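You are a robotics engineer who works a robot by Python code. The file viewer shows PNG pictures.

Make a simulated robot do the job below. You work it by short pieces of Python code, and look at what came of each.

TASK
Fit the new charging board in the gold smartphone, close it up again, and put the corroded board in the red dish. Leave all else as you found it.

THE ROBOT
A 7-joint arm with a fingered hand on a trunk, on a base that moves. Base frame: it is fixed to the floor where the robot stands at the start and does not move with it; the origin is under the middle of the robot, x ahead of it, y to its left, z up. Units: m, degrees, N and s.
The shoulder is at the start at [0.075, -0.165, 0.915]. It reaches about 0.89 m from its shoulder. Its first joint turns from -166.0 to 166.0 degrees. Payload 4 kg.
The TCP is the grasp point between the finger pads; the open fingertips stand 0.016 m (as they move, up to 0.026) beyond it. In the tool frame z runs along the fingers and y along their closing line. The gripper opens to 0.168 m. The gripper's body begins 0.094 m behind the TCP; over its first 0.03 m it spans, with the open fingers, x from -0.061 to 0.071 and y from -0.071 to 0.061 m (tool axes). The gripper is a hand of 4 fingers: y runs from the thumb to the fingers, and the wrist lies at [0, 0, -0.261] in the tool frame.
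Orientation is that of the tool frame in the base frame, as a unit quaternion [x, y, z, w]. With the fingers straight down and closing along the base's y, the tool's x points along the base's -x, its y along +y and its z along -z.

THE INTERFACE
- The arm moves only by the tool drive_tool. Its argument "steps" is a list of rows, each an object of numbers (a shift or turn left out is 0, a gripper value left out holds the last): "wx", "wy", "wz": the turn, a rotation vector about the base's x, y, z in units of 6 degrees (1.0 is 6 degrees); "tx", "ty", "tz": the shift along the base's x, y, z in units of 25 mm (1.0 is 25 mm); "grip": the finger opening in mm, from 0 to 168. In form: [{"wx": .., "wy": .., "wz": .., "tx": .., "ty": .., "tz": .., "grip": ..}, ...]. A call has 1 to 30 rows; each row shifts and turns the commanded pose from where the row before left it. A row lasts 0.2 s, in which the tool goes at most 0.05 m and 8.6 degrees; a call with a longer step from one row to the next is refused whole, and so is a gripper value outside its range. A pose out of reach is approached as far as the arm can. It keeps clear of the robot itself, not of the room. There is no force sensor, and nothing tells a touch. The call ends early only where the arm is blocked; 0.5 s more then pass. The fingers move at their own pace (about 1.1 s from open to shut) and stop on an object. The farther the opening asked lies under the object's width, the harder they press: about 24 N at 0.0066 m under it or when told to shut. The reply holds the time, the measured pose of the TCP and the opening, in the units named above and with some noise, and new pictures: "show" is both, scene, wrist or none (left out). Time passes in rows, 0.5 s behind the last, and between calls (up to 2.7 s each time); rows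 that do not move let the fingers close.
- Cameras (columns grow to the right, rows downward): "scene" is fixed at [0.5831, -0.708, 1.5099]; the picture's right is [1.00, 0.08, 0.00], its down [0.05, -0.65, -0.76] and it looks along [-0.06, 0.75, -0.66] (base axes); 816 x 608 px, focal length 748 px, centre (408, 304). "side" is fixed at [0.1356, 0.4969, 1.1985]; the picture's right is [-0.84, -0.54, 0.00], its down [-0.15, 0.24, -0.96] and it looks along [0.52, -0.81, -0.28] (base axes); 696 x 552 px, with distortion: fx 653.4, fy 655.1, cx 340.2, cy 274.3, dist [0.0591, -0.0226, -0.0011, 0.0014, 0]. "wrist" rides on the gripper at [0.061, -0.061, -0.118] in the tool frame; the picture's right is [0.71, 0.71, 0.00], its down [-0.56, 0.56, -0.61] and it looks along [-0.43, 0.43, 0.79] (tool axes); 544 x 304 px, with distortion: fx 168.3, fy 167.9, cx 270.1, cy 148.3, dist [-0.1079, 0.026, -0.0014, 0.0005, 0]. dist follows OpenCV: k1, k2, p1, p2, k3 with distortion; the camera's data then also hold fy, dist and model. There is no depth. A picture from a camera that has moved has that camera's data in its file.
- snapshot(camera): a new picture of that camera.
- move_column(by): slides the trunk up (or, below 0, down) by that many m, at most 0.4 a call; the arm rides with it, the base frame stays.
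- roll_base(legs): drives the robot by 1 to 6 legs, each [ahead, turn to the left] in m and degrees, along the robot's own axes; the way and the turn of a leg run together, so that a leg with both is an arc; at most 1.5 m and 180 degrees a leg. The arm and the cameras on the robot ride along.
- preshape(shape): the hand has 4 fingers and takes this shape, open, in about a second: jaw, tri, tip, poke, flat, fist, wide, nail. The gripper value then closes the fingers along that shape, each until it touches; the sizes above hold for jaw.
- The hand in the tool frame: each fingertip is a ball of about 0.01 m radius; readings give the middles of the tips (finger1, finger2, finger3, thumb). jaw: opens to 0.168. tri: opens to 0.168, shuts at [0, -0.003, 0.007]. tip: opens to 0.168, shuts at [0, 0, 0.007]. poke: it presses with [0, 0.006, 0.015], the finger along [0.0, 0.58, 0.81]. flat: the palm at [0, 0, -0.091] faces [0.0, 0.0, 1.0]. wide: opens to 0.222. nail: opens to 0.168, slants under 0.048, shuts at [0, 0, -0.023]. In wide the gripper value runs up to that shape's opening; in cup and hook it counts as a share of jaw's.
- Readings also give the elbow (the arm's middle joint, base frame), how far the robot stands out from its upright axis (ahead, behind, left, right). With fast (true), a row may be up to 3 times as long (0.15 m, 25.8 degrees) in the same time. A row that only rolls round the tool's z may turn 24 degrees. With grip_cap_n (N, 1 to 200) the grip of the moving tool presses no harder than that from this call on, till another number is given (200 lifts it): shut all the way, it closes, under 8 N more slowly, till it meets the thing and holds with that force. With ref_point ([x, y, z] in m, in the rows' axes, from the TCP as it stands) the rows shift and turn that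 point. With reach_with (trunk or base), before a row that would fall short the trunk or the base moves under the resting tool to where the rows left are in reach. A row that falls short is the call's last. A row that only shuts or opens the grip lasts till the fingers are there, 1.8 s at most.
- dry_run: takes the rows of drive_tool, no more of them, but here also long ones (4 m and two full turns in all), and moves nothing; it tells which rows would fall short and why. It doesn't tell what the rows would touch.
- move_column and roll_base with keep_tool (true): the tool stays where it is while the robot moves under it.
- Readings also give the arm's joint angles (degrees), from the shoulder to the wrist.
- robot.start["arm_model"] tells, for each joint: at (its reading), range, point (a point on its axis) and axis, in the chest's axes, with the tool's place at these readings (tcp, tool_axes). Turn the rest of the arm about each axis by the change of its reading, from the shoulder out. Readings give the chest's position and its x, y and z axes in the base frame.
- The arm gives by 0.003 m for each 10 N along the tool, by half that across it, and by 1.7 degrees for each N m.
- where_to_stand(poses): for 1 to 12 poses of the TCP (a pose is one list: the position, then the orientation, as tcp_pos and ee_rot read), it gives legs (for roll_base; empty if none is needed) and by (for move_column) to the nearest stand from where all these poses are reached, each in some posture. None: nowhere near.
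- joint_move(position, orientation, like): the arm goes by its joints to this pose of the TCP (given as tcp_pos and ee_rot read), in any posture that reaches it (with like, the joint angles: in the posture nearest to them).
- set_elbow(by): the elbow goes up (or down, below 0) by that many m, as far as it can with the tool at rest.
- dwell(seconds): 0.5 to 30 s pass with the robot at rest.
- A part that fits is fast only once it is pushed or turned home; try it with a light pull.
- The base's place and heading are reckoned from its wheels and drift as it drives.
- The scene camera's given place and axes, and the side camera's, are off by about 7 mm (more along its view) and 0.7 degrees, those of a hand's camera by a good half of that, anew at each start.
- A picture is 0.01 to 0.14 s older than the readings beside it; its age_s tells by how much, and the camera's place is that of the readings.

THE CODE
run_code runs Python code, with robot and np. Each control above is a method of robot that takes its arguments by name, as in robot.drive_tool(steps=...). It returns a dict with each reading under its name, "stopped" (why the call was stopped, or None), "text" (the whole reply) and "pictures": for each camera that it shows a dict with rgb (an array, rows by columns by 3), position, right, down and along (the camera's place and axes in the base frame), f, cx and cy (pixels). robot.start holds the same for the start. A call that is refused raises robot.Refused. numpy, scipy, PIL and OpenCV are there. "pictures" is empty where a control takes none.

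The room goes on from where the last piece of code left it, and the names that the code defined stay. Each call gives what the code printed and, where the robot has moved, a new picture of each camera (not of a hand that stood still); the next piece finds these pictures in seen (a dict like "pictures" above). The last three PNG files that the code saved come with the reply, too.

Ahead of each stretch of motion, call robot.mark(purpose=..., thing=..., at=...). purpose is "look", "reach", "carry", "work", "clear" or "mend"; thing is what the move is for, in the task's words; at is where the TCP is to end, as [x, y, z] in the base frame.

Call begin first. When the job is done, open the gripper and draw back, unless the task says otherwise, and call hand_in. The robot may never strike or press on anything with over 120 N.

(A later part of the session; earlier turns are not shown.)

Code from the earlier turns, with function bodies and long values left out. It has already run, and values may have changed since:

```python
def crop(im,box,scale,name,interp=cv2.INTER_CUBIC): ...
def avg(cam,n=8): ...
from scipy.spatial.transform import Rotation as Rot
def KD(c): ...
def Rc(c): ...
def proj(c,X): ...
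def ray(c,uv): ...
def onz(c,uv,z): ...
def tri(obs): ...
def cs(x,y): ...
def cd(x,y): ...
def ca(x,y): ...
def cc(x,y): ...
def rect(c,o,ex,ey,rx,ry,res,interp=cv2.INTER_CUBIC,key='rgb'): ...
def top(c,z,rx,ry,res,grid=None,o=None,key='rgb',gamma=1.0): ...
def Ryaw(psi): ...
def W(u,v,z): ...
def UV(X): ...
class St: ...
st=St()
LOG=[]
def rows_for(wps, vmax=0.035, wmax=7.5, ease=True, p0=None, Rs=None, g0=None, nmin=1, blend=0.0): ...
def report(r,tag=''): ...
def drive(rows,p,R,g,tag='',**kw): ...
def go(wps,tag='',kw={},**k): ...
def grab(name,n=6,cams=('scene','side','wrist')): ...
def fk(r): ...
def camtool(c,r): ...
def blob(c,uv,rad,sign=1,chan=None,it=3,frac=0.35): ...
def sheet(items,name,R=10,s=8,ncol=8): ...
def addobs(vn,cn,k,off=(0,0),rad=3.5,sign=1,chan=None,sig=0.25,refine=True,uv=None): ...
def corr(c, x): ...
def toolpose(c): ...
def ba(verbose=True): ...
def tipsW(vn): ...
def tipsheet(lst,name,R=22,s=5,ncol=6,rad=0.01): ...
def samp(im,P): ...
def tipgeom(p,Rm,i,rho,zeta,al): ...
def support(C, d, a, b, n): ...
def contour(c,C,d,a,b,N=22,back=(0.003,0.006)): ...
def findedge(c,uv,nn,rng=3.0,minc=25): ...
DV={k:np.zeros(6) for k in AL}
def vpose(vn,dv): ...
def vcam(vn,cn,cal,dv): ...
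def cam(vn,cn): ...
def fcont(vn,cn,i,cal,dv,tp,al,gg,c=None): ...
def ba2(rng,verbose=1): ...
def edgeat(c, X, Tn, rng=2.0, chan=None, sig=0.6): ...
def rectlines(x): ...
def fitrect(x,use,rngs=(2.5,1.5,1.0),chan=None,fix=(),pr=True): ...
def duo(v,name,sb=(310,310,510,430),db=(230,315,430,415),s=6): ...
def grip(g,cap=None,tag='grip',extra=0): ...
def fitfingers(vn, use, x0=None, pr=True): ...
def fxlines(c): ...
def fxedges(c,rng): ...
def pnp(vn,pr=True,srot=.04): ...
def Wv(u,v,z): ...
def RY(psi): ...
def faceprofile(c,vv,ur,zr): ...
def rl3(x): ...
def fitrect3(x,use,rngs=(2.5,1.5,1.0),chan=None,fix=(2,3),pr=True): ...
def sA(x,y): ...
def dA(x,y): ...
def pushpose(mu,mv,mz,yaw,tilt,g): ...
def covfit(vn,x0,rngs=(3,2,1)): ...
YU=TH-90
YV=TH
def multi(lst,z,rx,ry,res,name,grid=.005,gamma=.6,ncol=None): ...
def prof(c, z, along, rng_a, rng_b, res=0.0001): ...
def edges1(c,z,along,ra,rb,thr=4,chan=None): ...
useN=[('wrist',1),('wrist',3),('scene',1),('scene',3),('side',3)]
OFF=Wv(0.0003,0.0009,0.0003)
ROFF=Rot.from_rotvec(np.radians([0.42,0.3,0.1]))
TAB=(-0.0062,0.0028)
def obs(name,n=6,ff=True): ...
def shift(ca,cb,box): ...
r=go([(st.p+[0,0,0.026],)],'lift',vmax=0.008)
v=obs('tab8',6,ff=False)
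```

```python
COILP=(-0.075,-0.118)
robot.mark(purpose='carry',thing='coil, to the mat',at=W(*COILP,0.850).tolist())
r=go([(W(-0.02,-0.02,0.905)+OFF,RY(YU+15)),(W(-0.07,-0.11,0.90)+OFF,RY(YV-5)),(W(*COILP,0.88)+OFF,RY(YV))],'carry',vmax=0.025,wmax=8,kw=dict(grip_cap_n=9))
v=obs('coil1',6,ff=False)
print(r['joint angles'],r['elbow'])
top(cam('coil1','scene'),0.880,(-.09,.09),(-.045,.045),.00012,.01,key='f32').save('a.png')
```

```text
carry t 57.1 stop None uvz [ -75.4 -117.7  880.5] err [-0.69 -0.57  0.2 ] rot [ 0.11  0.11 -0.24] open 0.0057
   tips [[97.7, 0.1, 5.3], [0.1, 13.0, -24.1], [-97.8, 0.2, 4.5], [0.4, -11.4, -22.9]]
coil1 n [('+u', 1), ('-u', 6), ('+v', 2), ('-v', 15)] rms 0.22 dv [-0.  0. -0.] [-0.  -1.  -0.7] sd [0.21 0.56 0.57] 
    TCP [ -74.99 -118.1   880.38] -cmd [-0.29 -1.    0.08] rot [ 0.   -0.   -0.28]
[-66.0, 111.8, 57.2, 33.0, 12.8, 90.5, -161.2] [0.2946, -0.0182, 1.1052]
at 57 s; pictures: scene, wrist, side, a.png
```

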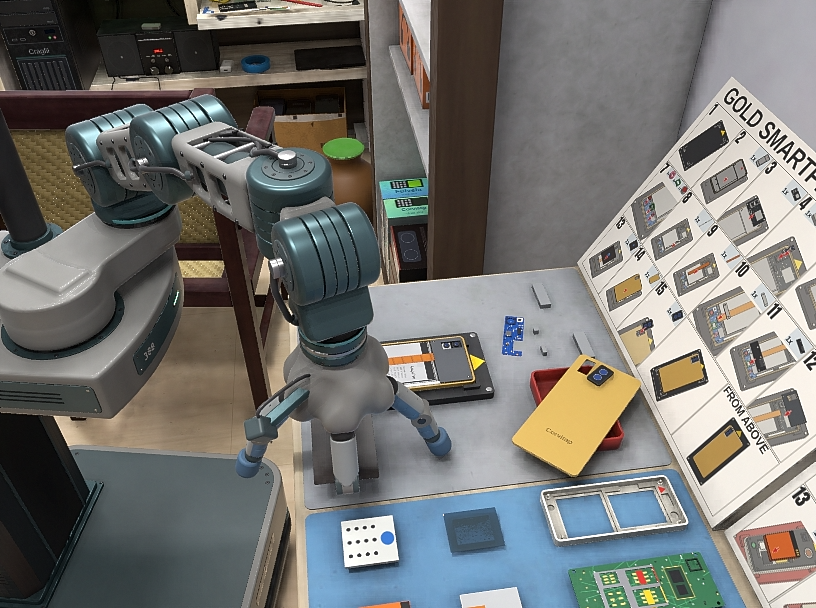

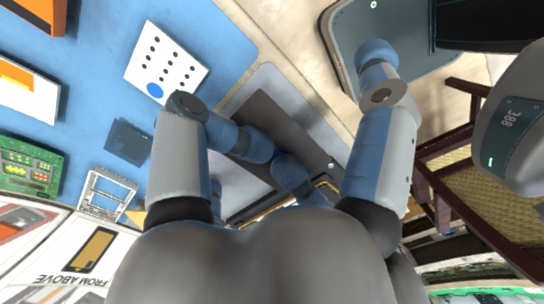

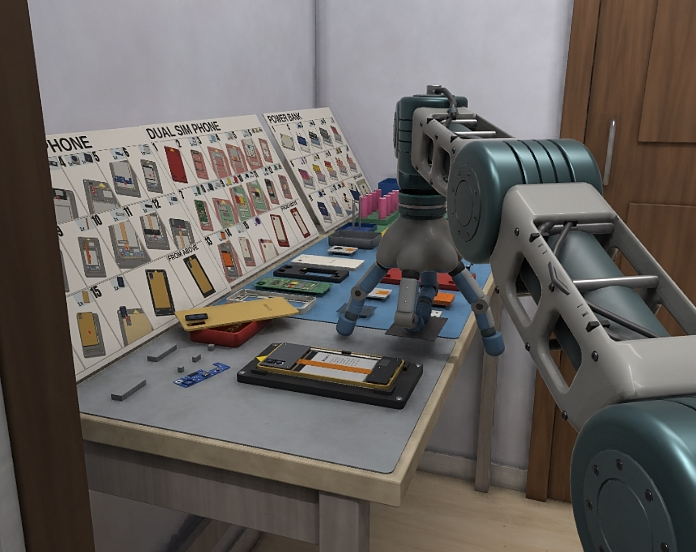

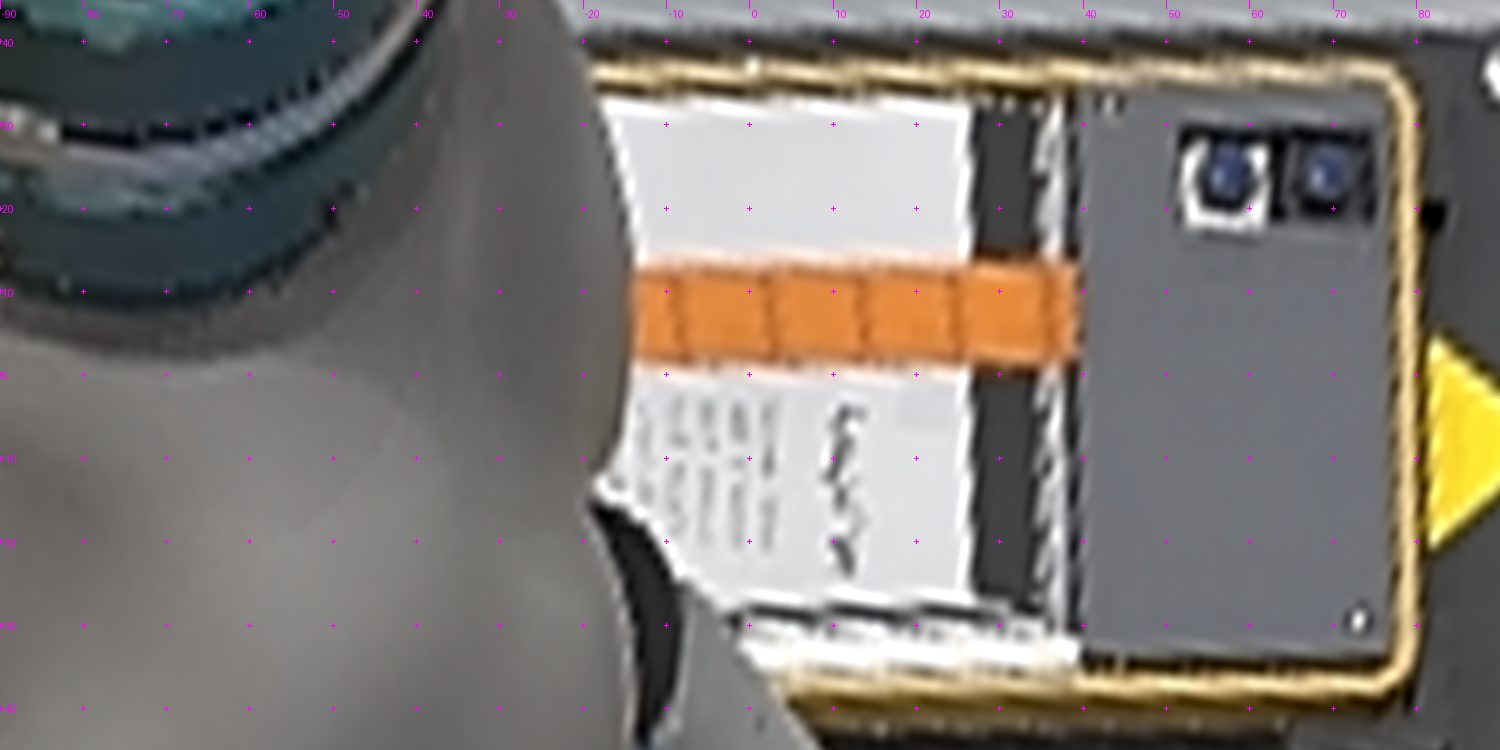

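```python
r=go([(st.p-[0,0,0.009],)],'lower',vmax=0.005,ease=False)
v=obs('coil2',4,ff=False)
```

```text
lower t 58.0 stop None uvz [ -73.5 -118.5  873. ] err [ 1.17 -1.4   1.7 ] rot [-0.05 -0.49  0.23] open 0.0056
   tips [[97.7, 0.1, 5.3], [0.1, 13.0, -24.1], [-98.5, -0.1, 3.3], [0.4, -11.4, -22.9]]
coil2 n [('-u', 4), ('+v', 1), ('-v', 20)] rms 0.25 dv [-0.01  0.   -0.01] [ 1.1 -1.5 -1.7] sd [0.24 0.55 0.52] 
    TCP [ -74.75 -117.85  872.44] -cmd [-0.05 -0.75  1.14] rot [ 0.05 -0.4   0.29]
at 58 s; pictures: scene, wrist, side
```

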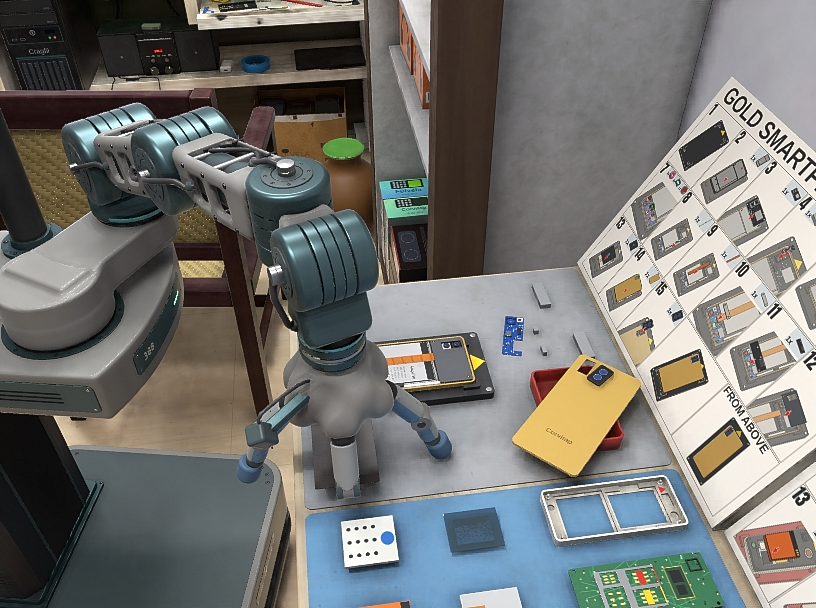

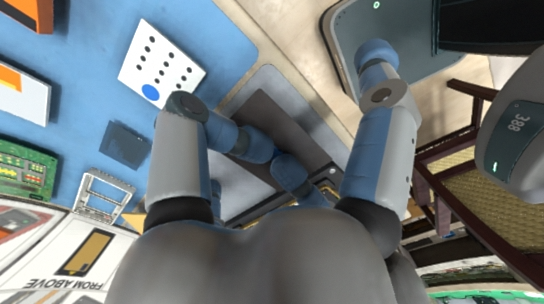

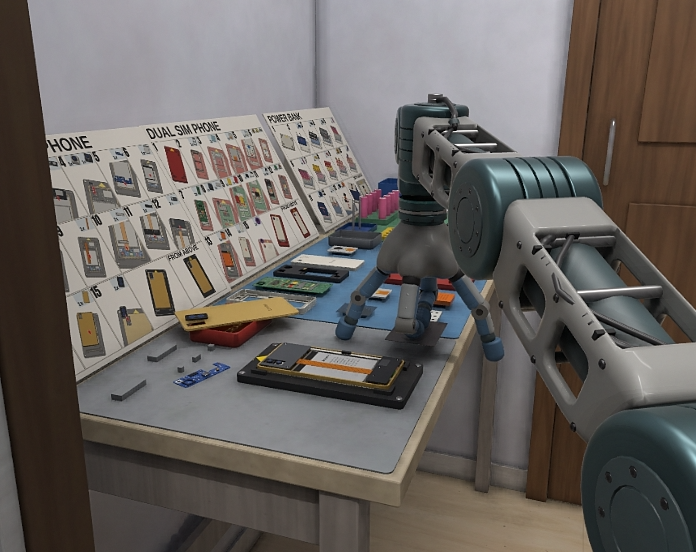

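```python
ZN=-0.0122
def npose(u,v,z,yaw,tilt=0,g=None,zn=None,roll=0):
    R=Ryaw(yaw)*Rot.from_euler('y',tilt,degrees=True)*Rot.from_euler('x',roll,degrees=True)
    return (W(u,v,z)-R.apply([0,0,ZN if zn is None else zn])+OFF,ROFF*R,g)
OFF=Wv(0.0004,0.0008,0.0); ROFF=Rot.from_rotvec(np.radians([0.45,0.3,0.15]))
r=go([npose(*COILP,0.884,YV,-4),npose(*COILP,0.870,YV,-12.5)],'lean',vmax=0.008,wmax=4)
r=grip(3.3,extra=2)
v=obs('coil3',4,ff=False)
```

```text
lean t 59.2 stop None uvz [ -73.3 -115.9  868.9] err [-1.38  1.32 10.81] rot [-1.94  6.73 -0.23] open 0.0056
   tips [[97.7, 0.1, 5.3], [0.1, 13.0, -24.1], [-98.5, -0.1, 3.3], [0.4, -11.4, -22.9]]
grip t 59.9 stop None uvz [ -73.4 -116.   868.9] err [-1.41  1.23 10.81] rot [-1.94  6.73 -0.23] open 0.0056
   tips [[97.7, 0.1, 5.3], [0.1, 13.0, -24.1], [-98.5, -0.1, 3.3], [0.4, -11.4, -22.9]]
coil3 n [('-u', 2), ('+v', 1), ('-v', 18)] rms 0.22 dv [-0.    0.   -0.01] [ 0.4 -0.1 -0.3] sd [0.31 0.58 0.52] 
    TCP [ -74.39 -117.49  868.89] -cmd [-2.43 -0.29 10.8 ] rot [-1.73  6.73 -0.26]
at 60 s; pictures: scene, wrist, side
```

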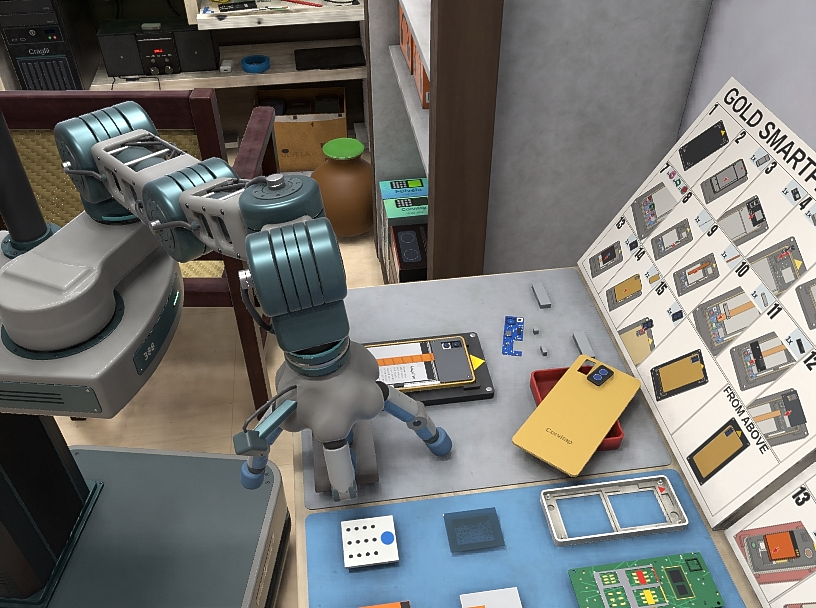

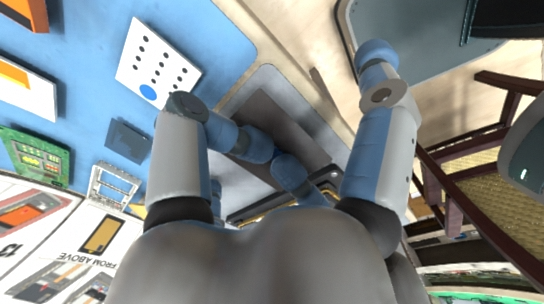

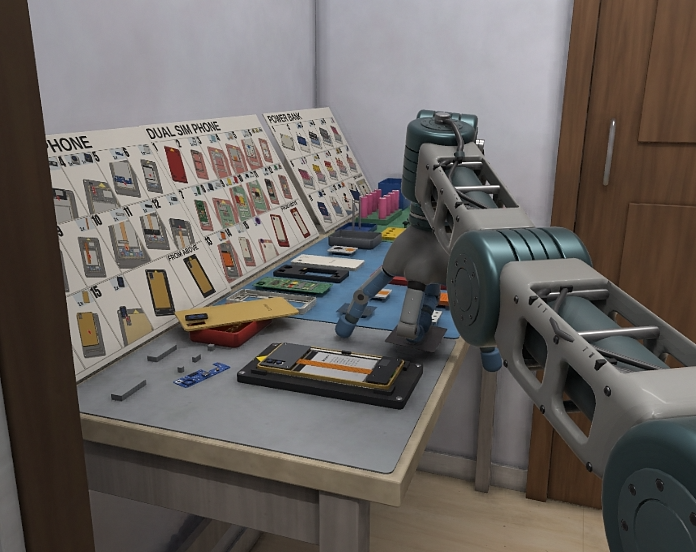

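```python
print(LOG[-2][4]['text']); print(LOG[-1][4]['text'])
for l in LOG: print(l[0],l[4]['joint angles'],l[4]['elbow'])
```

```text
t: 59.2
tcp_pos: [0.4807, -0.2306, 0.8689]
ee_rot: [-0.11, 0.993, 0.006, 0.046]
opening: 0.0056
shape: nail
fingertips: [[0.0977, 0.0001, 0.0053], [0.0001, 0.013, -0.0241], [-0.0985, -0.0001, 0.0033], [0.0004, -0.0114, -0.0229]]
joint angles: [-72.6, 117.9, 73.6, 4.1, 25.8, 100.7, -173.3]
elbow: [0.2934, -0.029, 1.0342]
out of reach, approached as far as the arm can: row 4 (row 4: joint 4, 7 at its end (1 is at the shoulder); short by 0.006 m and 4.0 degrees)
joints allow a turn about the tool's z of: [360.0, 0.0]
trunk travel left (down, up): [-0.479, 0.111]
robot x, y, heading: [0.0033, 0.0022, 0.0]
stands out: [0.59, 0.255, 0.267, 0.333]
chest position: [0.0007, 0.0006, 0.9931]
chest axes: [[1.0, 0.0, 0.0], [0.0, 1.0, -0.0001], [0.0, 0.0001, 1.0]]
t: 59.9
tcp_pos: [0.4807, -0.2307, 0.8689]
ee_rot: [-0.11, 0.993, 0.006, 0.046]
opening: 0.0056
shape: nail
fingertips: [[0.0977, 0.0001, 0.0053], [0.0001, 0.013, -0.0241], [-0.0985, -0.0001, 0.0033], [0.0004, -0.0114, -0.0229]]
joint angles: [-72.6, 117.9, 73.5, 4.2, 25.8, 100.7, -173.2]
elbow: [0.2934, -0.029, 1.0342]
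joints allow a turn about the tool's z of: [360.0, 0.0]
trunk travel left (down, up): [-0.479, 0.111]
robot x, y, heading: [0.0033, 0.0022, 0.0]
stands out: [0.59, 0.255, 0.267, 0.333]
chest position: [0.0007, 0.0005, 0.9931]
chest axes: [[1.0, 0.0, 0.0], [0.0, 1.0, 0.0], [0.0, 0.0, 1.0]]
appr1 [27.4, -14.4, -9.8, 115.8, 0.8, 74.1, -76.6] [0.1975, -0.0737, 1.2608]
appr2 [20.6, -13.6, -0.4, 112.7, 0.5, 67.6, -65.3] [0.2494, -0.0663, 1.2578]
down [21.0, -13.6, 2.0, 116.4, 0.3, 61.5, -65.5] [0.258, -0.064, 1.2556]
grip [21.0, -13.7, 1.7, 116.2, 0.5, 61.7, -65.6] [0.258, -0.064, 1.2556]
pull [21.0, -13.6, 1.4, 115.4, 0.4, 63.0, -65.5] [0.256, -0.0629, 1.2543]
turn [27.2, -22.9, 2.4, 113.2, 0.5, 64.4, -107.4] [0.2517, -0.078, 1.2534]
down [27.5, -22.8, 3.5, 114.6, -0.6, 61.9, -107.3] [0.2568, -0.0833, 1.2541]
grip [27.5, -22.8, 3.4, 114.5, -0.5, 62.1, -107.3] [0.2568, -0.0833, 1.2541]
pull [27.5, -22.7, 2.9, 113.8, -0.6, 63.4, -107.3] [0.2549, -0.0796, 1.2547]
grip [27.5, -22.7, 2.9, 113.8, -0.6, 63.3, -107.3] [0.2549, -0.0796, 1.2547]
down [27.5, -22.8, 3.5, 115.0, -0.6, 61.5, -106.8] [0.2616, -0.0825, 1.2556]
grip [27.5, -22.7, 3.5, 115.0, -0.5, 61.5, -106.9] [0.2616, -0.0825, 1.2556]
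pull [27.4, -22.7, 3.1, 114.5, -0.6, 62.5, -106.8] [0.2565, -0.0824, 1.2535]
lift [25.9, -22.0, -1.4, 105.1, -1.1, 76.4, -105.4] [0.2422, -0.0736, 1.2558]
to edge [12.7, -22.6, 5.9, 112.8, 21.7, 57.2, -74.8] [0.2851, -0.026, 1.2509]
push [13.9, -20.0, 7.8, 109.0, 23.5, 59.7, -72.5] [0.2928, -0.0289, 1.2501]
push [19.6, -13.5, 11.3, 104.8, -0.1, 63.9, -63.9] [0.3037, -0.0659, 1.2453]
close [19.2, -13.6, 11.2, 105.2, -0.1, 63.6, -63.4] [0.3032, -0.0614, 1.2454]
lift [19.2, -13.6, 10.7, 104.6, -0.1, 64.7, -63.4] [0.2984, -0.0651, 1.2457]
carry [12.2, -0.2, 56.6, 28.6, 2.4, 94.9, -117.0] [0.4525, -0.0851, 1.1072]
set [12.4, -0.8, 56.1, 32.2, 5.6, 91.7, -119.8] [0.4573, -0.0818, 1.1109]
grip [12.4, -0.8, 56.0, 32.4, 5.5, 91.7, -119.7] [0.4573, -0.0818, 1.1109]
to spk [-63.9, 91.6, 40.5, 49.5, 76.2, 90.3, -116.7] [0.3091, 0.0571, 1.168]
nail [-63.8, 91.5, 40.4, 49.6, 76.2, 90.2, -116.7] [0.3091, 0.0571, 1.168]
narrow [-75.7, 104.3, 46.1, 43.9, 69.8, 90.2, -111.3] [0.2901, 0.0618, 1.1501]
grip [-75.5, 104.1, 46.1, 43.9, 69.8, 90.2, -111.2] [0.2901, 0.0618, 1.1501]
to tab [-72.4, 96.5, 57.9, 32.3, 68.6, 90.2, -105.5] [0.3314, 0.0616, 1.1065]
z873.5 [-72.6, 96.6, 58.7, 31.5, 68.7, 90.2, -105.5] [0.3308, 0.0608, 1.1019]
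z871.5 [-72.9, 96.9, 59.2, 31.0, 68.8, 90.2, -105.6] [0.3352, 0.0607, 1.0982]
z869.5 [-73.2, 97.1, 59.7, 30.5, 68.9, 90.2, -105.6] [0.3353, 0.0607, 1.0972]
z867.5 [-73.4, 97.3, 60.2, 30.1, 69.0, 90.2, -105.7] [0.335, 0.0607, 1.0938]
z865.5 [-73.4, 97.4, 60.3, 29.9, 68.9, 90.2, -105.7] [0.3332, 0.0586, 1.0935]
ease [-73.5, 97.5, 60.3, 29.9, 69.0, 90.1, -105.7] [0.3332, 0.0586, 1.0935]
grip [-73.6, 97.6, 60.4, 29.8, 69.0, 90.2, -105.8] [0.3284, 0.0581, 1.0913]
lift [-72.7, 96.6, 58.6, 31.6, 68.4, 90.2, -105.3] [0.332, 0.0612, 1.0992]
lift [-68.7, 93.0, 52.3, 37.9, 66.2, 90.2, -103.4] [0.3265, 0.0598, 1.1276]
carry [-66.0, 111.8, 57.2, 33.0, 12.8, 90.5, -161.2] [0.2946, -0.0182, 1.1052]
lower [-68.4, 113.9, 60.4, 28.3, 13.2, 91.5, -161.9] [0.2953, -0.0208, 1.0921]
lean [-72.6, 117.9, 73.6, 4.1, 25.8, 100.7, -173.3] [0.2934, -0.029, 1.0342]
grip [-72.6, 117.9, 73.5, 4.2, 25.8, 100.7, -173.2] [0.2934, -0.029, 1.0342]
at 60 s; pictures: none, as the robot has not moved
```

```python
def resync(vn):
    p,Rm=vpose(vn,DV[vn]); st.p=p+OFF; st.R=ROFF*Rot.from_matrix(Rm)
resync('coil3')
robot.mark(purpose='mend',thing='arm posture, while holding the coil',at=st.p.tolist())
r=robot.set_elbow(by=0.22); report(r,'elbow'); print(r['text'])
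v=obs('coil4',4,ff=False)
```

```text
elbow t 60.4 stop None uvz [ -73.4 -116.   868.9] err [0.62 0.72 0.01] rot [-0.66 -0.3  -0.11] open 0.0056
   tips [[97.7, 0.1, 5.3], [0.1, 13.0, -24.1], [-98.5, -0.1, 3.3], [0.4, -11.4, -22.9]]
t: 60.4
tcp_pos: [0.4807, -0.2307, 0.8689]
ee_rot: [-0.11, 0.993, 0.006, 0.046]
opening: 0.0056
shape: nail
fingertips: [[0.0977, 0.0001, 0.0053], [0.0001, 0.013, -0.0241], [-0.0985, -0.0001, 0.0033], [0.0004, -0.0114, -0.0229]]
joint angles: [-72.6, 117.9, 73.5, 4.2, 25.8, 100.7, -173.2]
elbow: [0.2934, -0.029, 1.0342]
out of reach, approached as far as the arm can: row 1
trunk travel left (down, up): [-0.479, 0.111]
robot x, y, heading: [0.0033, 0.0022, 0.0]
stands out: [0.59, 0.255, 0.267, 0.333]
chest position: [0.0007, 0.0006, 0.9931]
chest axes: [[1.0, 0.0, 0.0], [0.0, 1.0, -0.0001], [0.0, 0.0001, 1.0]]
coil4 n [('-u', 2), ('+v', 1), ('-v', 19)] rms 0.22 dv [-0.    0.   -0.01] [ 0.3 -0.1 -0.3] sd [0.31 0.58 0.52] 
    TCP [ -74.45 -117.45  868.91] -cmd [-0.47 -0.76  0.02] rot [-0.45 -0.3  -0.15]
at 60 s; pictures: scene, wrist, side
```

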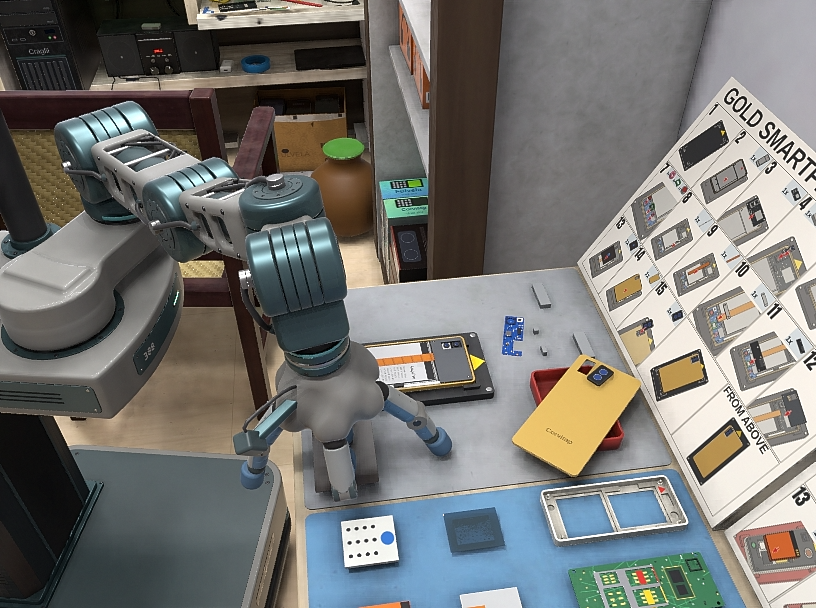

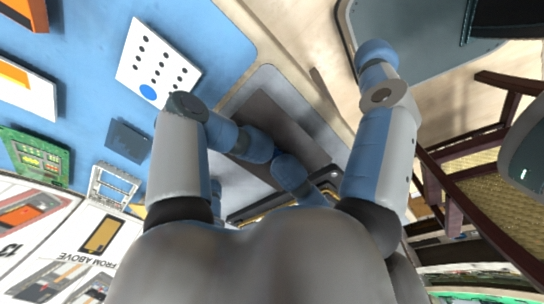

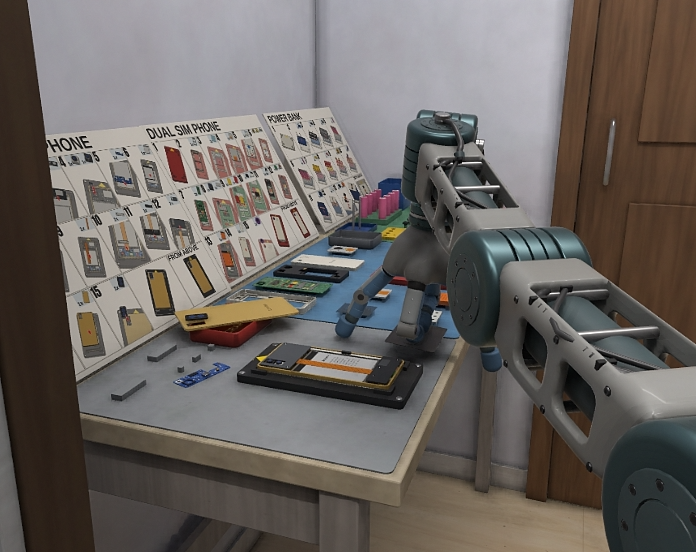

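```python
def chk(r):
    if 'out of reach' in r['text'] or r['stopped']: print('!!!!',[l for l in r['text'].split('\n') if 'reach' in l],r['stopped'])
    print('   j',r['joint angles'])
def drive(rows,p,R,g,tag='',**kw):
    r=robot.drive_tool(steps=rows,**kw); st.p,st.R,st.g=p,R,g; report(r,tag); chk(r); return r
tgt=npose(*COILP,0.965,YV-4,0)
rows,*_=rows_for([npose(*COILP,0.895,YV-3,0),tgt],vmax=0.025); print(robot.dry_run(steps=rows)['text'][:200])
r=go([npose(*COILP,0.895,YV-3,0),tgt],'up',vmax=0.025)
tgt=npose(*COILP,0.96,YV,0)
try:
    r=robot.joint_move(position=tgt[0].tolist(),orientation=tgt[1].as_quat().tolist(),like=[30,-8,-8,120,0,68,-122]); st.p,st.R=tgt[0],tgt[1]; report(r,'joint'); chk(r)
except robot.Refused as e: print('refused',e)
v=obs('coil5',4,ff=False)
```

```text
every row is in reach
fingertips at the last pose, as now bent (base frame): [[0.384, -0.248, 0.948], [0.478, -0.22, 0.977], [0.577, -0.218, 0.949], [0.482, -0.244, 0.976]]
up t 62.0 stop None uvz [ -73.9 -118.   952.2] err [ 0.67 -0.8  -0.6 ] rot [-0.78 -0.55 -0.31] open 0.0056
   tips [[97.7, 0.1, 5.3], [0.1, 13.0, -24.1], [-98.5, -0.1, 3.3], [0.4, -11.4, -22.9]]
   j [-57.4, 105.9, 46.6, 38.1, -0.1, 95.0, -147.1]
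joint t 65.4 stop None uvz [ -58.7 -119.4  949.9] err [15.94 -2.21  2.1 ] rot [-0.64  0.37 -0.4 ] open 0.0053
   tips [[97.7, 0.1, 5.3], [0.1, 13.0, -24.1], [-99.0, -1.3, 4.6], [-0.2, -10.2, -23.3]]
   j [20.5, 10.3, 2.0, 104.0, 2.0, 74.3, -135.2]
coil5 n [('+u', 17), ('-u', 11), ('+v', 1), ('-v', 8)] rms 0.23 dv [ 0.02 -0.04 -0.04] [ 5.7 -0.9  2.4] sd [0.21 0.37 0.35] 
    TCP [ -54.07 -121.11  953.52] -cmd [20.53 -3.91  5.72] rot [-0.74  0.33 -0.44]
at 65 s; pictures: scene, wrist, side
```

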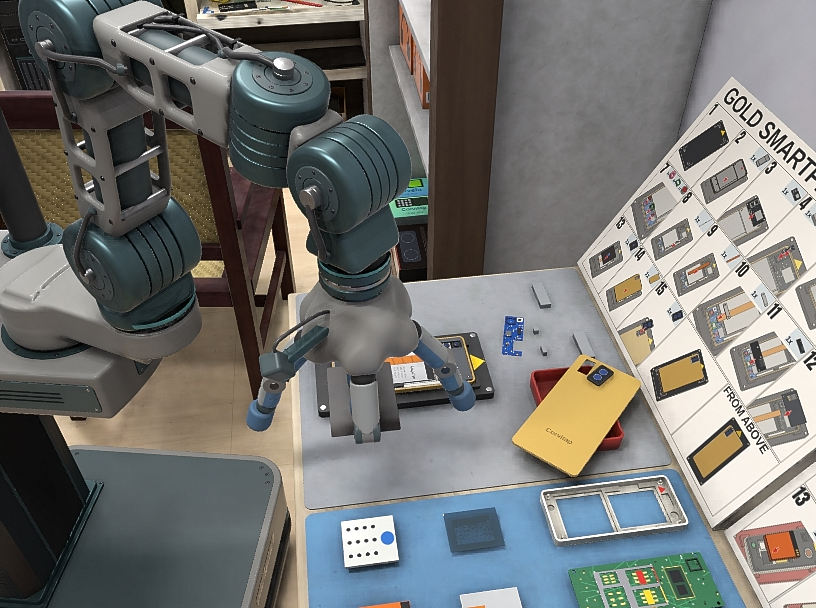

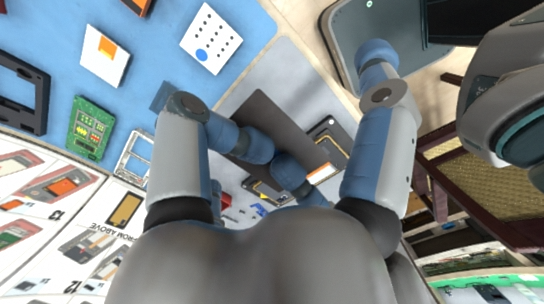

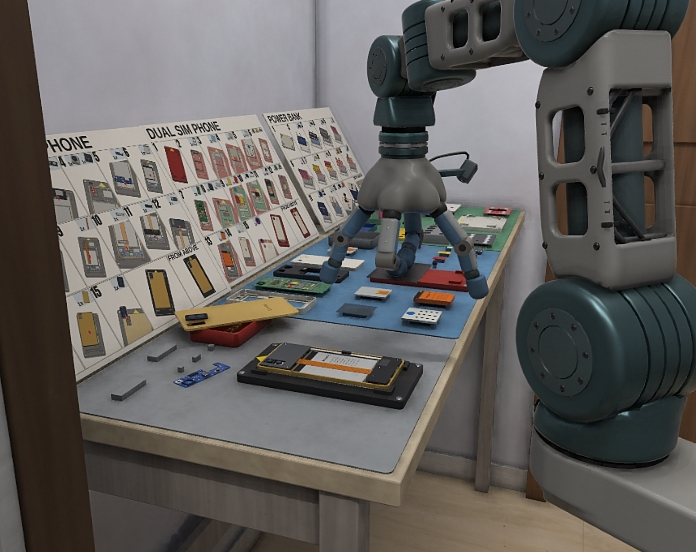

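```python
print(r['text'])
d=robot.dry_run(steps=[dict(tx=0)]); print(d)
```

```text
t: 65.4
tcp_pos: [0.4958, -0.2308, 0.9499]
ee_rot: [-0.109, 0.994, -0.001, -0.006]
opening: 0.0053
shape: nail
fingertips: [[0.0977, 0.0001, 0.0053], [0.0001, 0.013, -0.0241], [-0.099, -0.0013, 0.0046], [-0.0002, -0.0102, -0.0233]]
joint angles: [20.5, 10.3, 2.0, 104.0, 2.0, 74.3, -135.2]
elbow: [0.254, -0.0847, 1.2528]
trunk travel left (down, up): [-0.479, 0.111]
robot x, y, heading: [0.0033, 0.0022, 0.0]
stands out: [0.604, 0.255, 0.267, 0.328]
chest position: [0.0008, -0.0001, 0.9951]
chest axes: [[1.0, 0.0, -0.0005], [0.0, 1.0, 0.0003], [0.0005, -0.0003, 1.0]]
{'stopped': None, 'text': 'every row is in reach\nfingertips at the last pose, as now bent (base frame): [[0.385, -0.254, 0.943], [0.477, -0.22, 0.972], [0.575, -0.21, 0.942], [0.482, -0.243, 0.972]]', 'every row is in reach': '', 'fingertips at the last pose, as now bent (base frame)': [[0.385, -0.254, 0.943], [0.477, -0.22, 0.972], [0.575, -0.21, 0.942], [0.482, -0.243, 0.972]], 'pictures': {}}
at 65 s; pictures: scene, wrist, side
```

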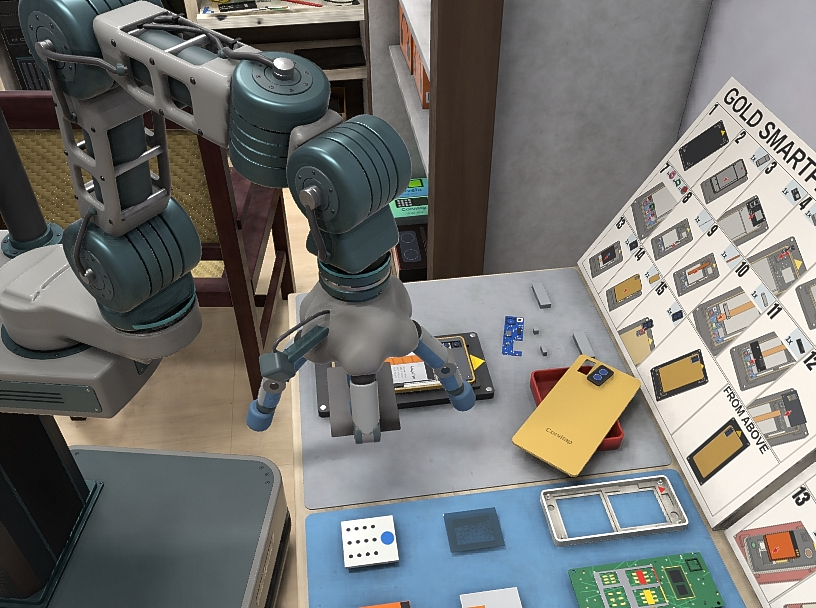

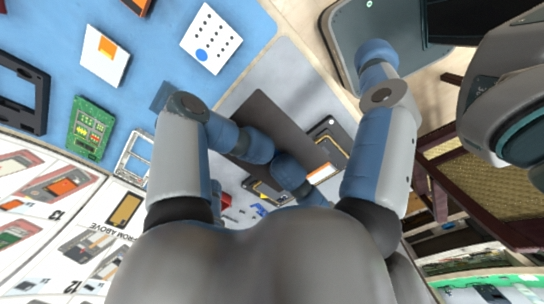

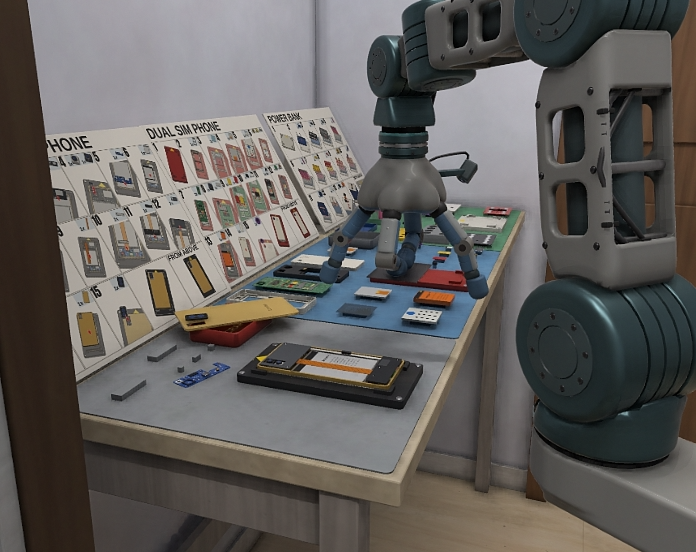

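```python
OFF=Wv(0,0,0); ROFF=Rot.identity()
robot.mark(purpose='carry',thing='coil, to the mat',at=W(*COILP,0.853).tolist())
wp=[npose(*COILP,0.90,YV,-12),npose(*COILP,0.875,YV,-16)]
print(robot.dry_run(steps=rows_for(wp,vmax=0.025)[0])['text'][:100])
r=go(wp,'down',vmax=0.025)
v=obs('coil6',4,ff=False)
r=go([npose(*COILP,0.864,YV,-16)],'set',vmax=0.004,ease=False)
v=obs('coil7',4,ff=False)
robot.mark(purpose='clear',thing='coil',at=W(*COILP,0.90).tolist())
r=grip(22,200,extra=1)
v=obs('coil8',4,ff=False)
```

```text
every row is in reach
fingertips at the last pose, as now bent (base frame): [[0.393, -0.253, 0.832]
down t 67.1 stop None uvz [ -71.5 -117.8  862.5] err [ 0.11  0.17 -0.77] rot [-0.2   0.26 -0.04] open 0.0039
   tips [[102.7, 0.3, 2.0], [-0.2, 11.7, -24.3], [-103.2, 0.2, 1.4], [-0.1, -10.4, -23.8]]
   j [33.8, 6.7, -3.8, 131.6, -16.8, 41.3, -130.8]
coil6 n [('+u', 5), ('-u', 3), ('+v', 2), ('-v', 18)] rms 0.29 dv [-0.01  0.01 -0.01] [ 0.5  0.  -1.2] sd [0.46 0.51 0.35] 
    TCP [ -70.33 -116.91  862.69] -cmd [ 1.31  1.09 -0.59] rot [-0.04  0.18 -0.17]
set t 68.2 stop None uvz [ -70.6 -118.4  853.9] err [ 1.   -0.44  1.63] rot [-0.11  0.36  0.1 ] open 0.0049
   tips [[117.5, -0.3, -8.1], [0.6, 12.5, -24.5], [-117.2, 0.0, -7.1], [-0.1, -10.4, -23.8]]
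   j [33.6, 6.4, -2.4, 132.1, -16.1, 39.6, -131.4]
coil7 n [('+u', 7), ('+v', 1), ('-v', 18)] rms 0.22 dv [-0.    0.   -0.01] [ 0.5 -0.5  0.1] sd [0.68 0.54 0.32] 
    TCP [ -71.35 -117.04  853.66] -cmd [0.28 0.96 1.39] rot [-0.22  0.36  0.01]
grip t 69.3 stop None uvz [ -71.2 -118.4  852.4] err [ 0.49 -0.42  0.13] rot [-0.18  0.13 -0.03] open 0.0222
   tips [[124.0, -0.2, -13.1], [0.7, 21.7, -23.3], [-124.2, 0.5, -11.3], [0.2, -21.4, -22.9]]
   j [33.7, 6.5, -2.3, 132.5, -16.2, 39.0, -131.6]
coil8 n [('+u', 7), ('+v', 1), ('-v', 19)] rms 0.2 dv [-0.01  0.02 -0.01] [-0.2 -0.4 -1.3] sd [0.68 0.54 0.31] 
    TCP [ -70.98 -117.2   851.74] -cmd [ 0.66  0.8  -0.53] rot [-0.18  0.19 -0.04]
at 69 s; pictures: scene, wrist, side
```

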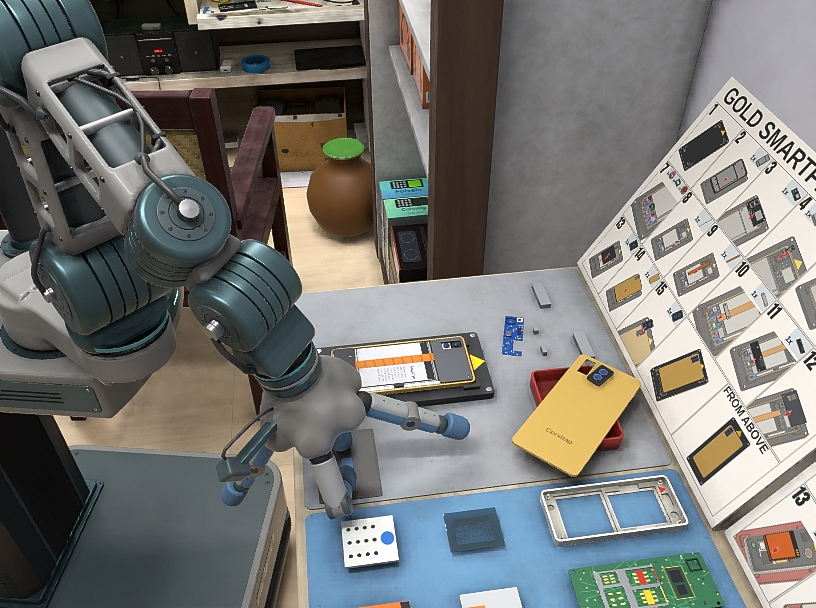

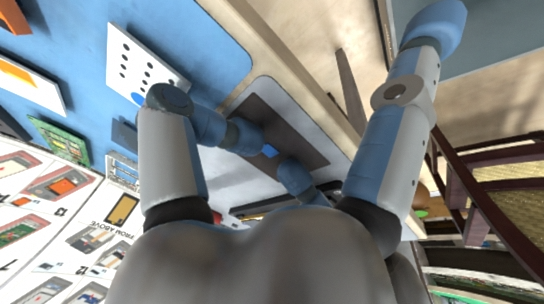

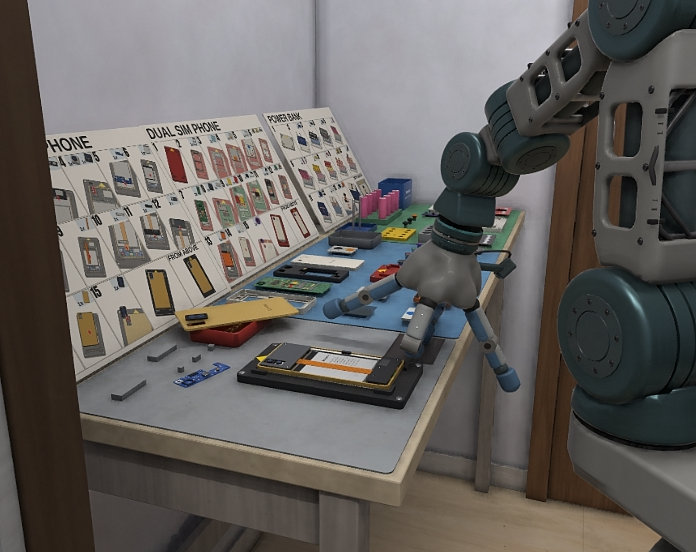

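```python
COILSET=(st.p.copy(),st.R)
OFF=Wv(-0.0005,-0.0008,0.0005); ROFF=Rot.from_rotvec(np.radians([0.15,-0.15,0.05]))
SPK=(-0.0645,-0.002)
robot.mark(purpose='reach',thing='loudspeaker plate',at=W(*SPK,0.899).tolist())
r=go([npose(*COILP,0.885,YV,-14),npose(-0.07,-0.08,0.945,YV-30,0)],'up',vmax=0.03)
v=obs('coil9',6,ff=False)
r=robot.preshape(shape='tip'); st.g=168; report(r,'tip')
ZT=0.0188
def tpose(u,v,z,yaw,g=None,tilt=0,roll=0): return npose(u,v,z,yaw,tilt,g,ZT,roll)
r=go([tpose(*SPK,0.905,YU,g=20),tpose(*SPK,0.892,YU,g=16)],'to spk',vmax=0.02,nmin=8)
v=grab('spk0',8); pnp('spk0')
fitfingers('spk0',useN,x0=[0.02,0.007,np.radians(-40)])
crop(v['wrist']['rgb'],(200,80,350,190),8,'b.png')
```

```text
up t 71.4 stop None uvz [-70.  -80.7 934.5] err [0.5  0.05 1.2 ] rot [ 0.16 -0.13 -0.06] open 0.022
   tips [[124.0, -0.2, -13.1], [0.7, 21.7, -23.3], [-124.2, 0.5, -11.3], [0.2, -21.4, -22.9]]
   j [20.8, 7.5, -5.1, 115.2, -1.3, 69.7, -99.8]
coil9 n [('+u', 11), ('-u', 25), ('+v', 11), ('-v', 8)] rms 0.09 dv [ 0.01 -0.01 -0.  ] [0.6 0.1 1.1] sd [0.14 0.25 0.31] 
    TCP [-70.4  -79.59 933.38] -cmd [0.1  1.21 0.08] rot [ 0.15 -0.11 -0.12]
tip t 72.3 stop None uvz [-70.  -80.6 934.4] err [0.52 0.15 1.1 ] rot [ 0.16 -0.13  0.05] open 0.1675
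   tips [[124.0, -0.2, -13.1], [0.5, 90.8, 7.6], [-124.2, 0.5, -11.3], [0.9, -92.0, 6.8]]
to spk t 74.9 stop None uvz [-64.4  -3.2 911.9] err [ 0.58 -0.36  0.6 ] rot [-0.2  -0.1   0.01] open 0.0212
   tips [[122.8, -0.4, -11.1], [0.0, 16.1, 3.6], [-122.6, 0.0, -12.1], [-0.1, -14.3, 3.7]]
   j [4.2, 20.2, -11.1, 125.8, -0.4, 65.0, -36.9]
spk0 n [('+u', 8), ('-u', 23), ('+v', 18), ('-v', 13)] rms 0.12 dv [-0.   -0.01 -0.  ] [-0.2 -1.6  0.1] sd [0.11 0.11 0.23] 
    TCP [-65.14  -2.89 911.18] -cmd [-0.14 -0.09 -0.12] rot [-0.05 -0.05  0.12]
spk0 1 rho 21.0 zeta 5.6 tilt -36.3 n 39 rms 0.28 read [ 0.  16.1  3.6] C [-44.1  -2.8 905.6]
spk0 3 rho 18.7 zeta 5.6 tilt -39.6 n 40 rms 0.46 read [ -0.1 -14.3   3.7] C [-83.8  -2.9 905.5]
at 75 s; pictures: scene, wrist, side, b.png
```

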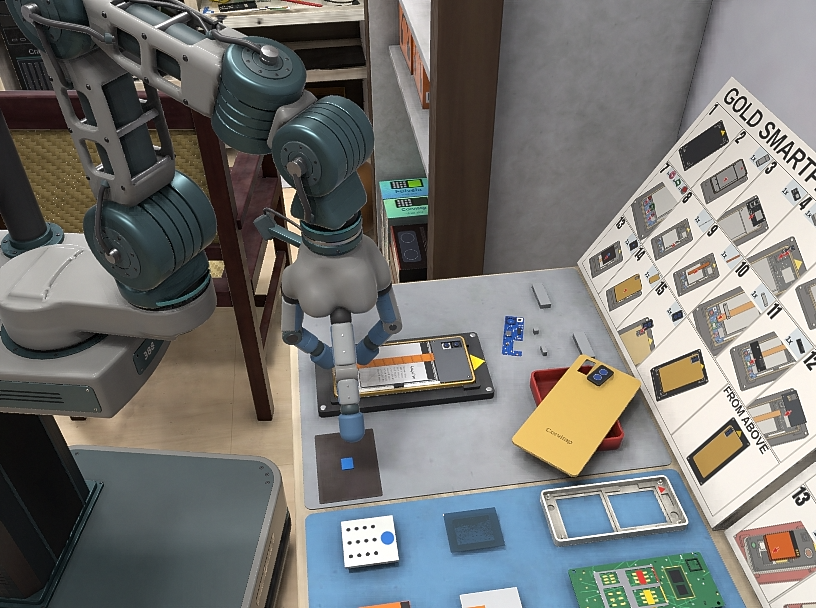

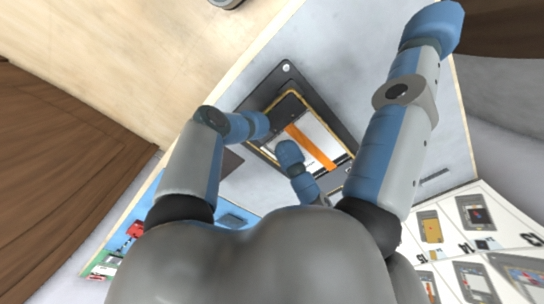

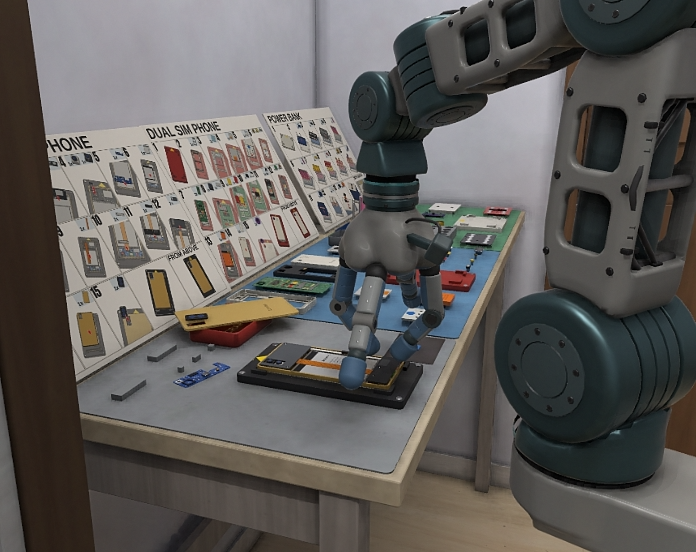

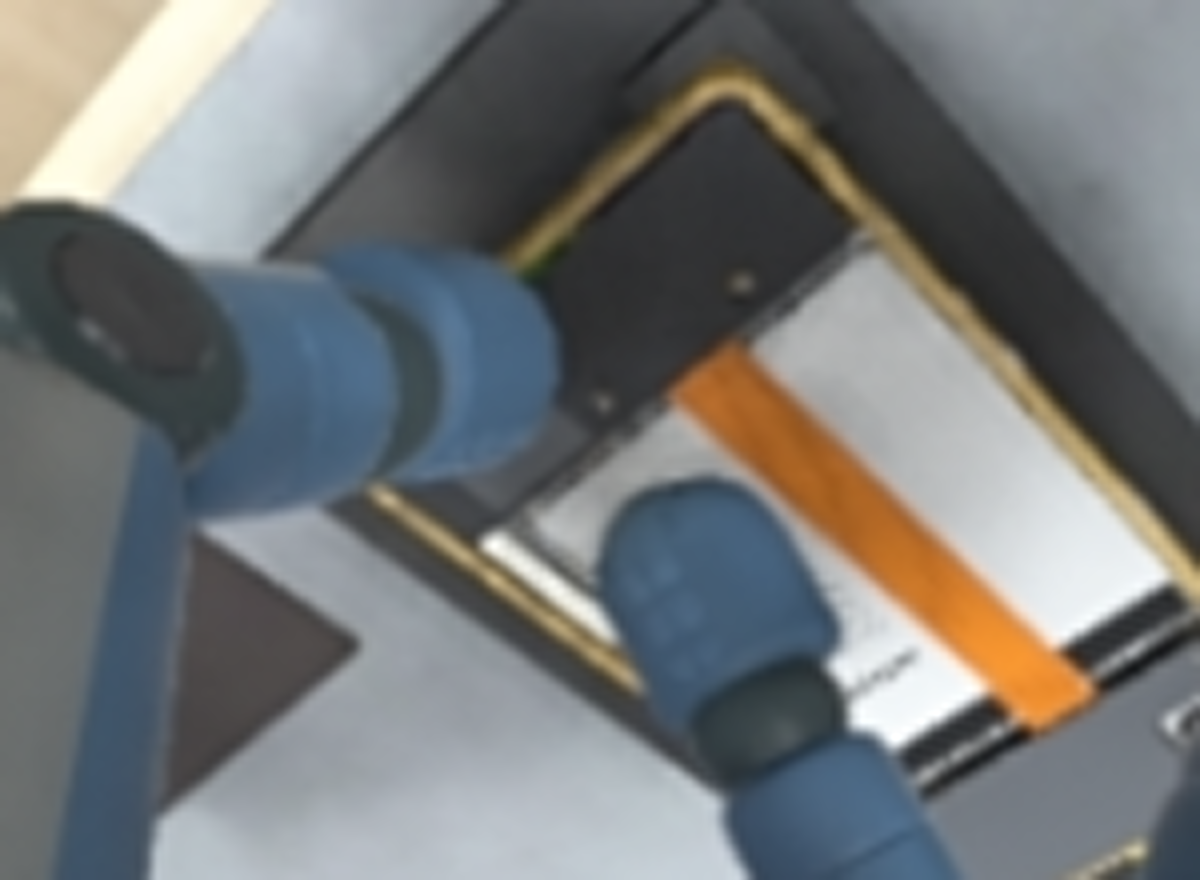

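```python
OFF=Wv(0.0001,0.0001,0.0001)
def ob2(name,n=6,x0=None,use=useN):
    v=grab(name,n); pnp(name); t=np.array(v['r']['fingertips'])
    if x0!=0: fitfingers(name,use,x0=x0 or [(t[1,1]-t[3,1])/2+0.0025,(t[1,2]+t[3,2])/2+(0.0028 if t[1,2]<-0.01 else 0.001),np.radians(-62 if t[1,2]<-0.01 else -38)])
    return v
r=go([tpose(*SPK,0.8815,YU)],'down',vmax=0.005)
v=ob2('spk1')
r=go([tpose(*SPK,0.8788,YU)],'down',vmax=0.002,ease=False)
v=ob2('spk2')
```

```text
down t 76.2 stop None uvz [-65.   -2.  900.3] err [-0.58 -0.11 -0.1 ] rot [-0.2 -0.1  0.1] open 0.0153
   tips [[124.1, 1.2, -12.7], [-0.4, 17.0, 6.0], [-123.9, 0.2, -12.6], [-0.1, -17.9, 7.1]]
   j [4.0, 20.2, -10.2, 127.4, -0.4, 62.6, -36.8]
spk1 n [('+u', 2), ('-u', 19), ('+v', 17), ('-v', 15)] rms 0.12 dv [0.   0.01 0.01] [-1.  -0.8 -2.8] sd [0.11 0.11 0.26] 
    TCP [-64.35  -1.7  899.89] -cmd [ 0.05  0.2  -0.51] rot [-0.15 -0.14  0.08]
spk1 1 rho 20.0 zeta 7.5 tilt -40.7 n 36 rms 0.27 read [-0.4 17.   6. ] C [-44.3  -1.7 892.5]
spk1 3 rho 22.0 zeta 5.5 tilt -31.5 n 39 rms 0.42 read [ -0.1 -17.9   7.1] C [-86.3  -1.8 894.3]
down t 76.8 stop None uvz [-63.8  -2.6 897.4] err [ 0.63 -0.69 -0.3 ] rot [-0.2 -0.1  0.1] open 0.0153
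   tips [[124.1, 1.2, -12.7], [0.5, 17.0, 6.4], [-123.9, 0.2, -12.6], [-0.1, -17.9, 7.1]]
   j [4.0, 20.2, -10.0, 127.6, -0.4, 62.2, -36.8]
spk2 n [('+u', 1), ('-u', 19), ('+v', 17), ('-v', 16)] rms 0.15 dv [0.   0.   0.01] [-1.  -0.7 -1.4] sd [0.11 0.11 0.27] 
    TCP [-64.34  -1.85 897.8 ] -cmd [0.06 0.05 0.1 ] rot [-0.06 -0.08  0.06]
spk2 1 rho 20.0 zeta 7.6 tilt -35.5 n 29 rms 0.27 read [ 0.5 17.   6.4] C [-44.3  -1.8 890.3]
spk2 3 rho 20.7 zeta 7.7 tilt -33.1 n 45 rms 0.32 read [ -0.1 -17.9   7.1] C [-85.   -1.9 890.1]
at 77 s; pictures: scene, wrist, side
```

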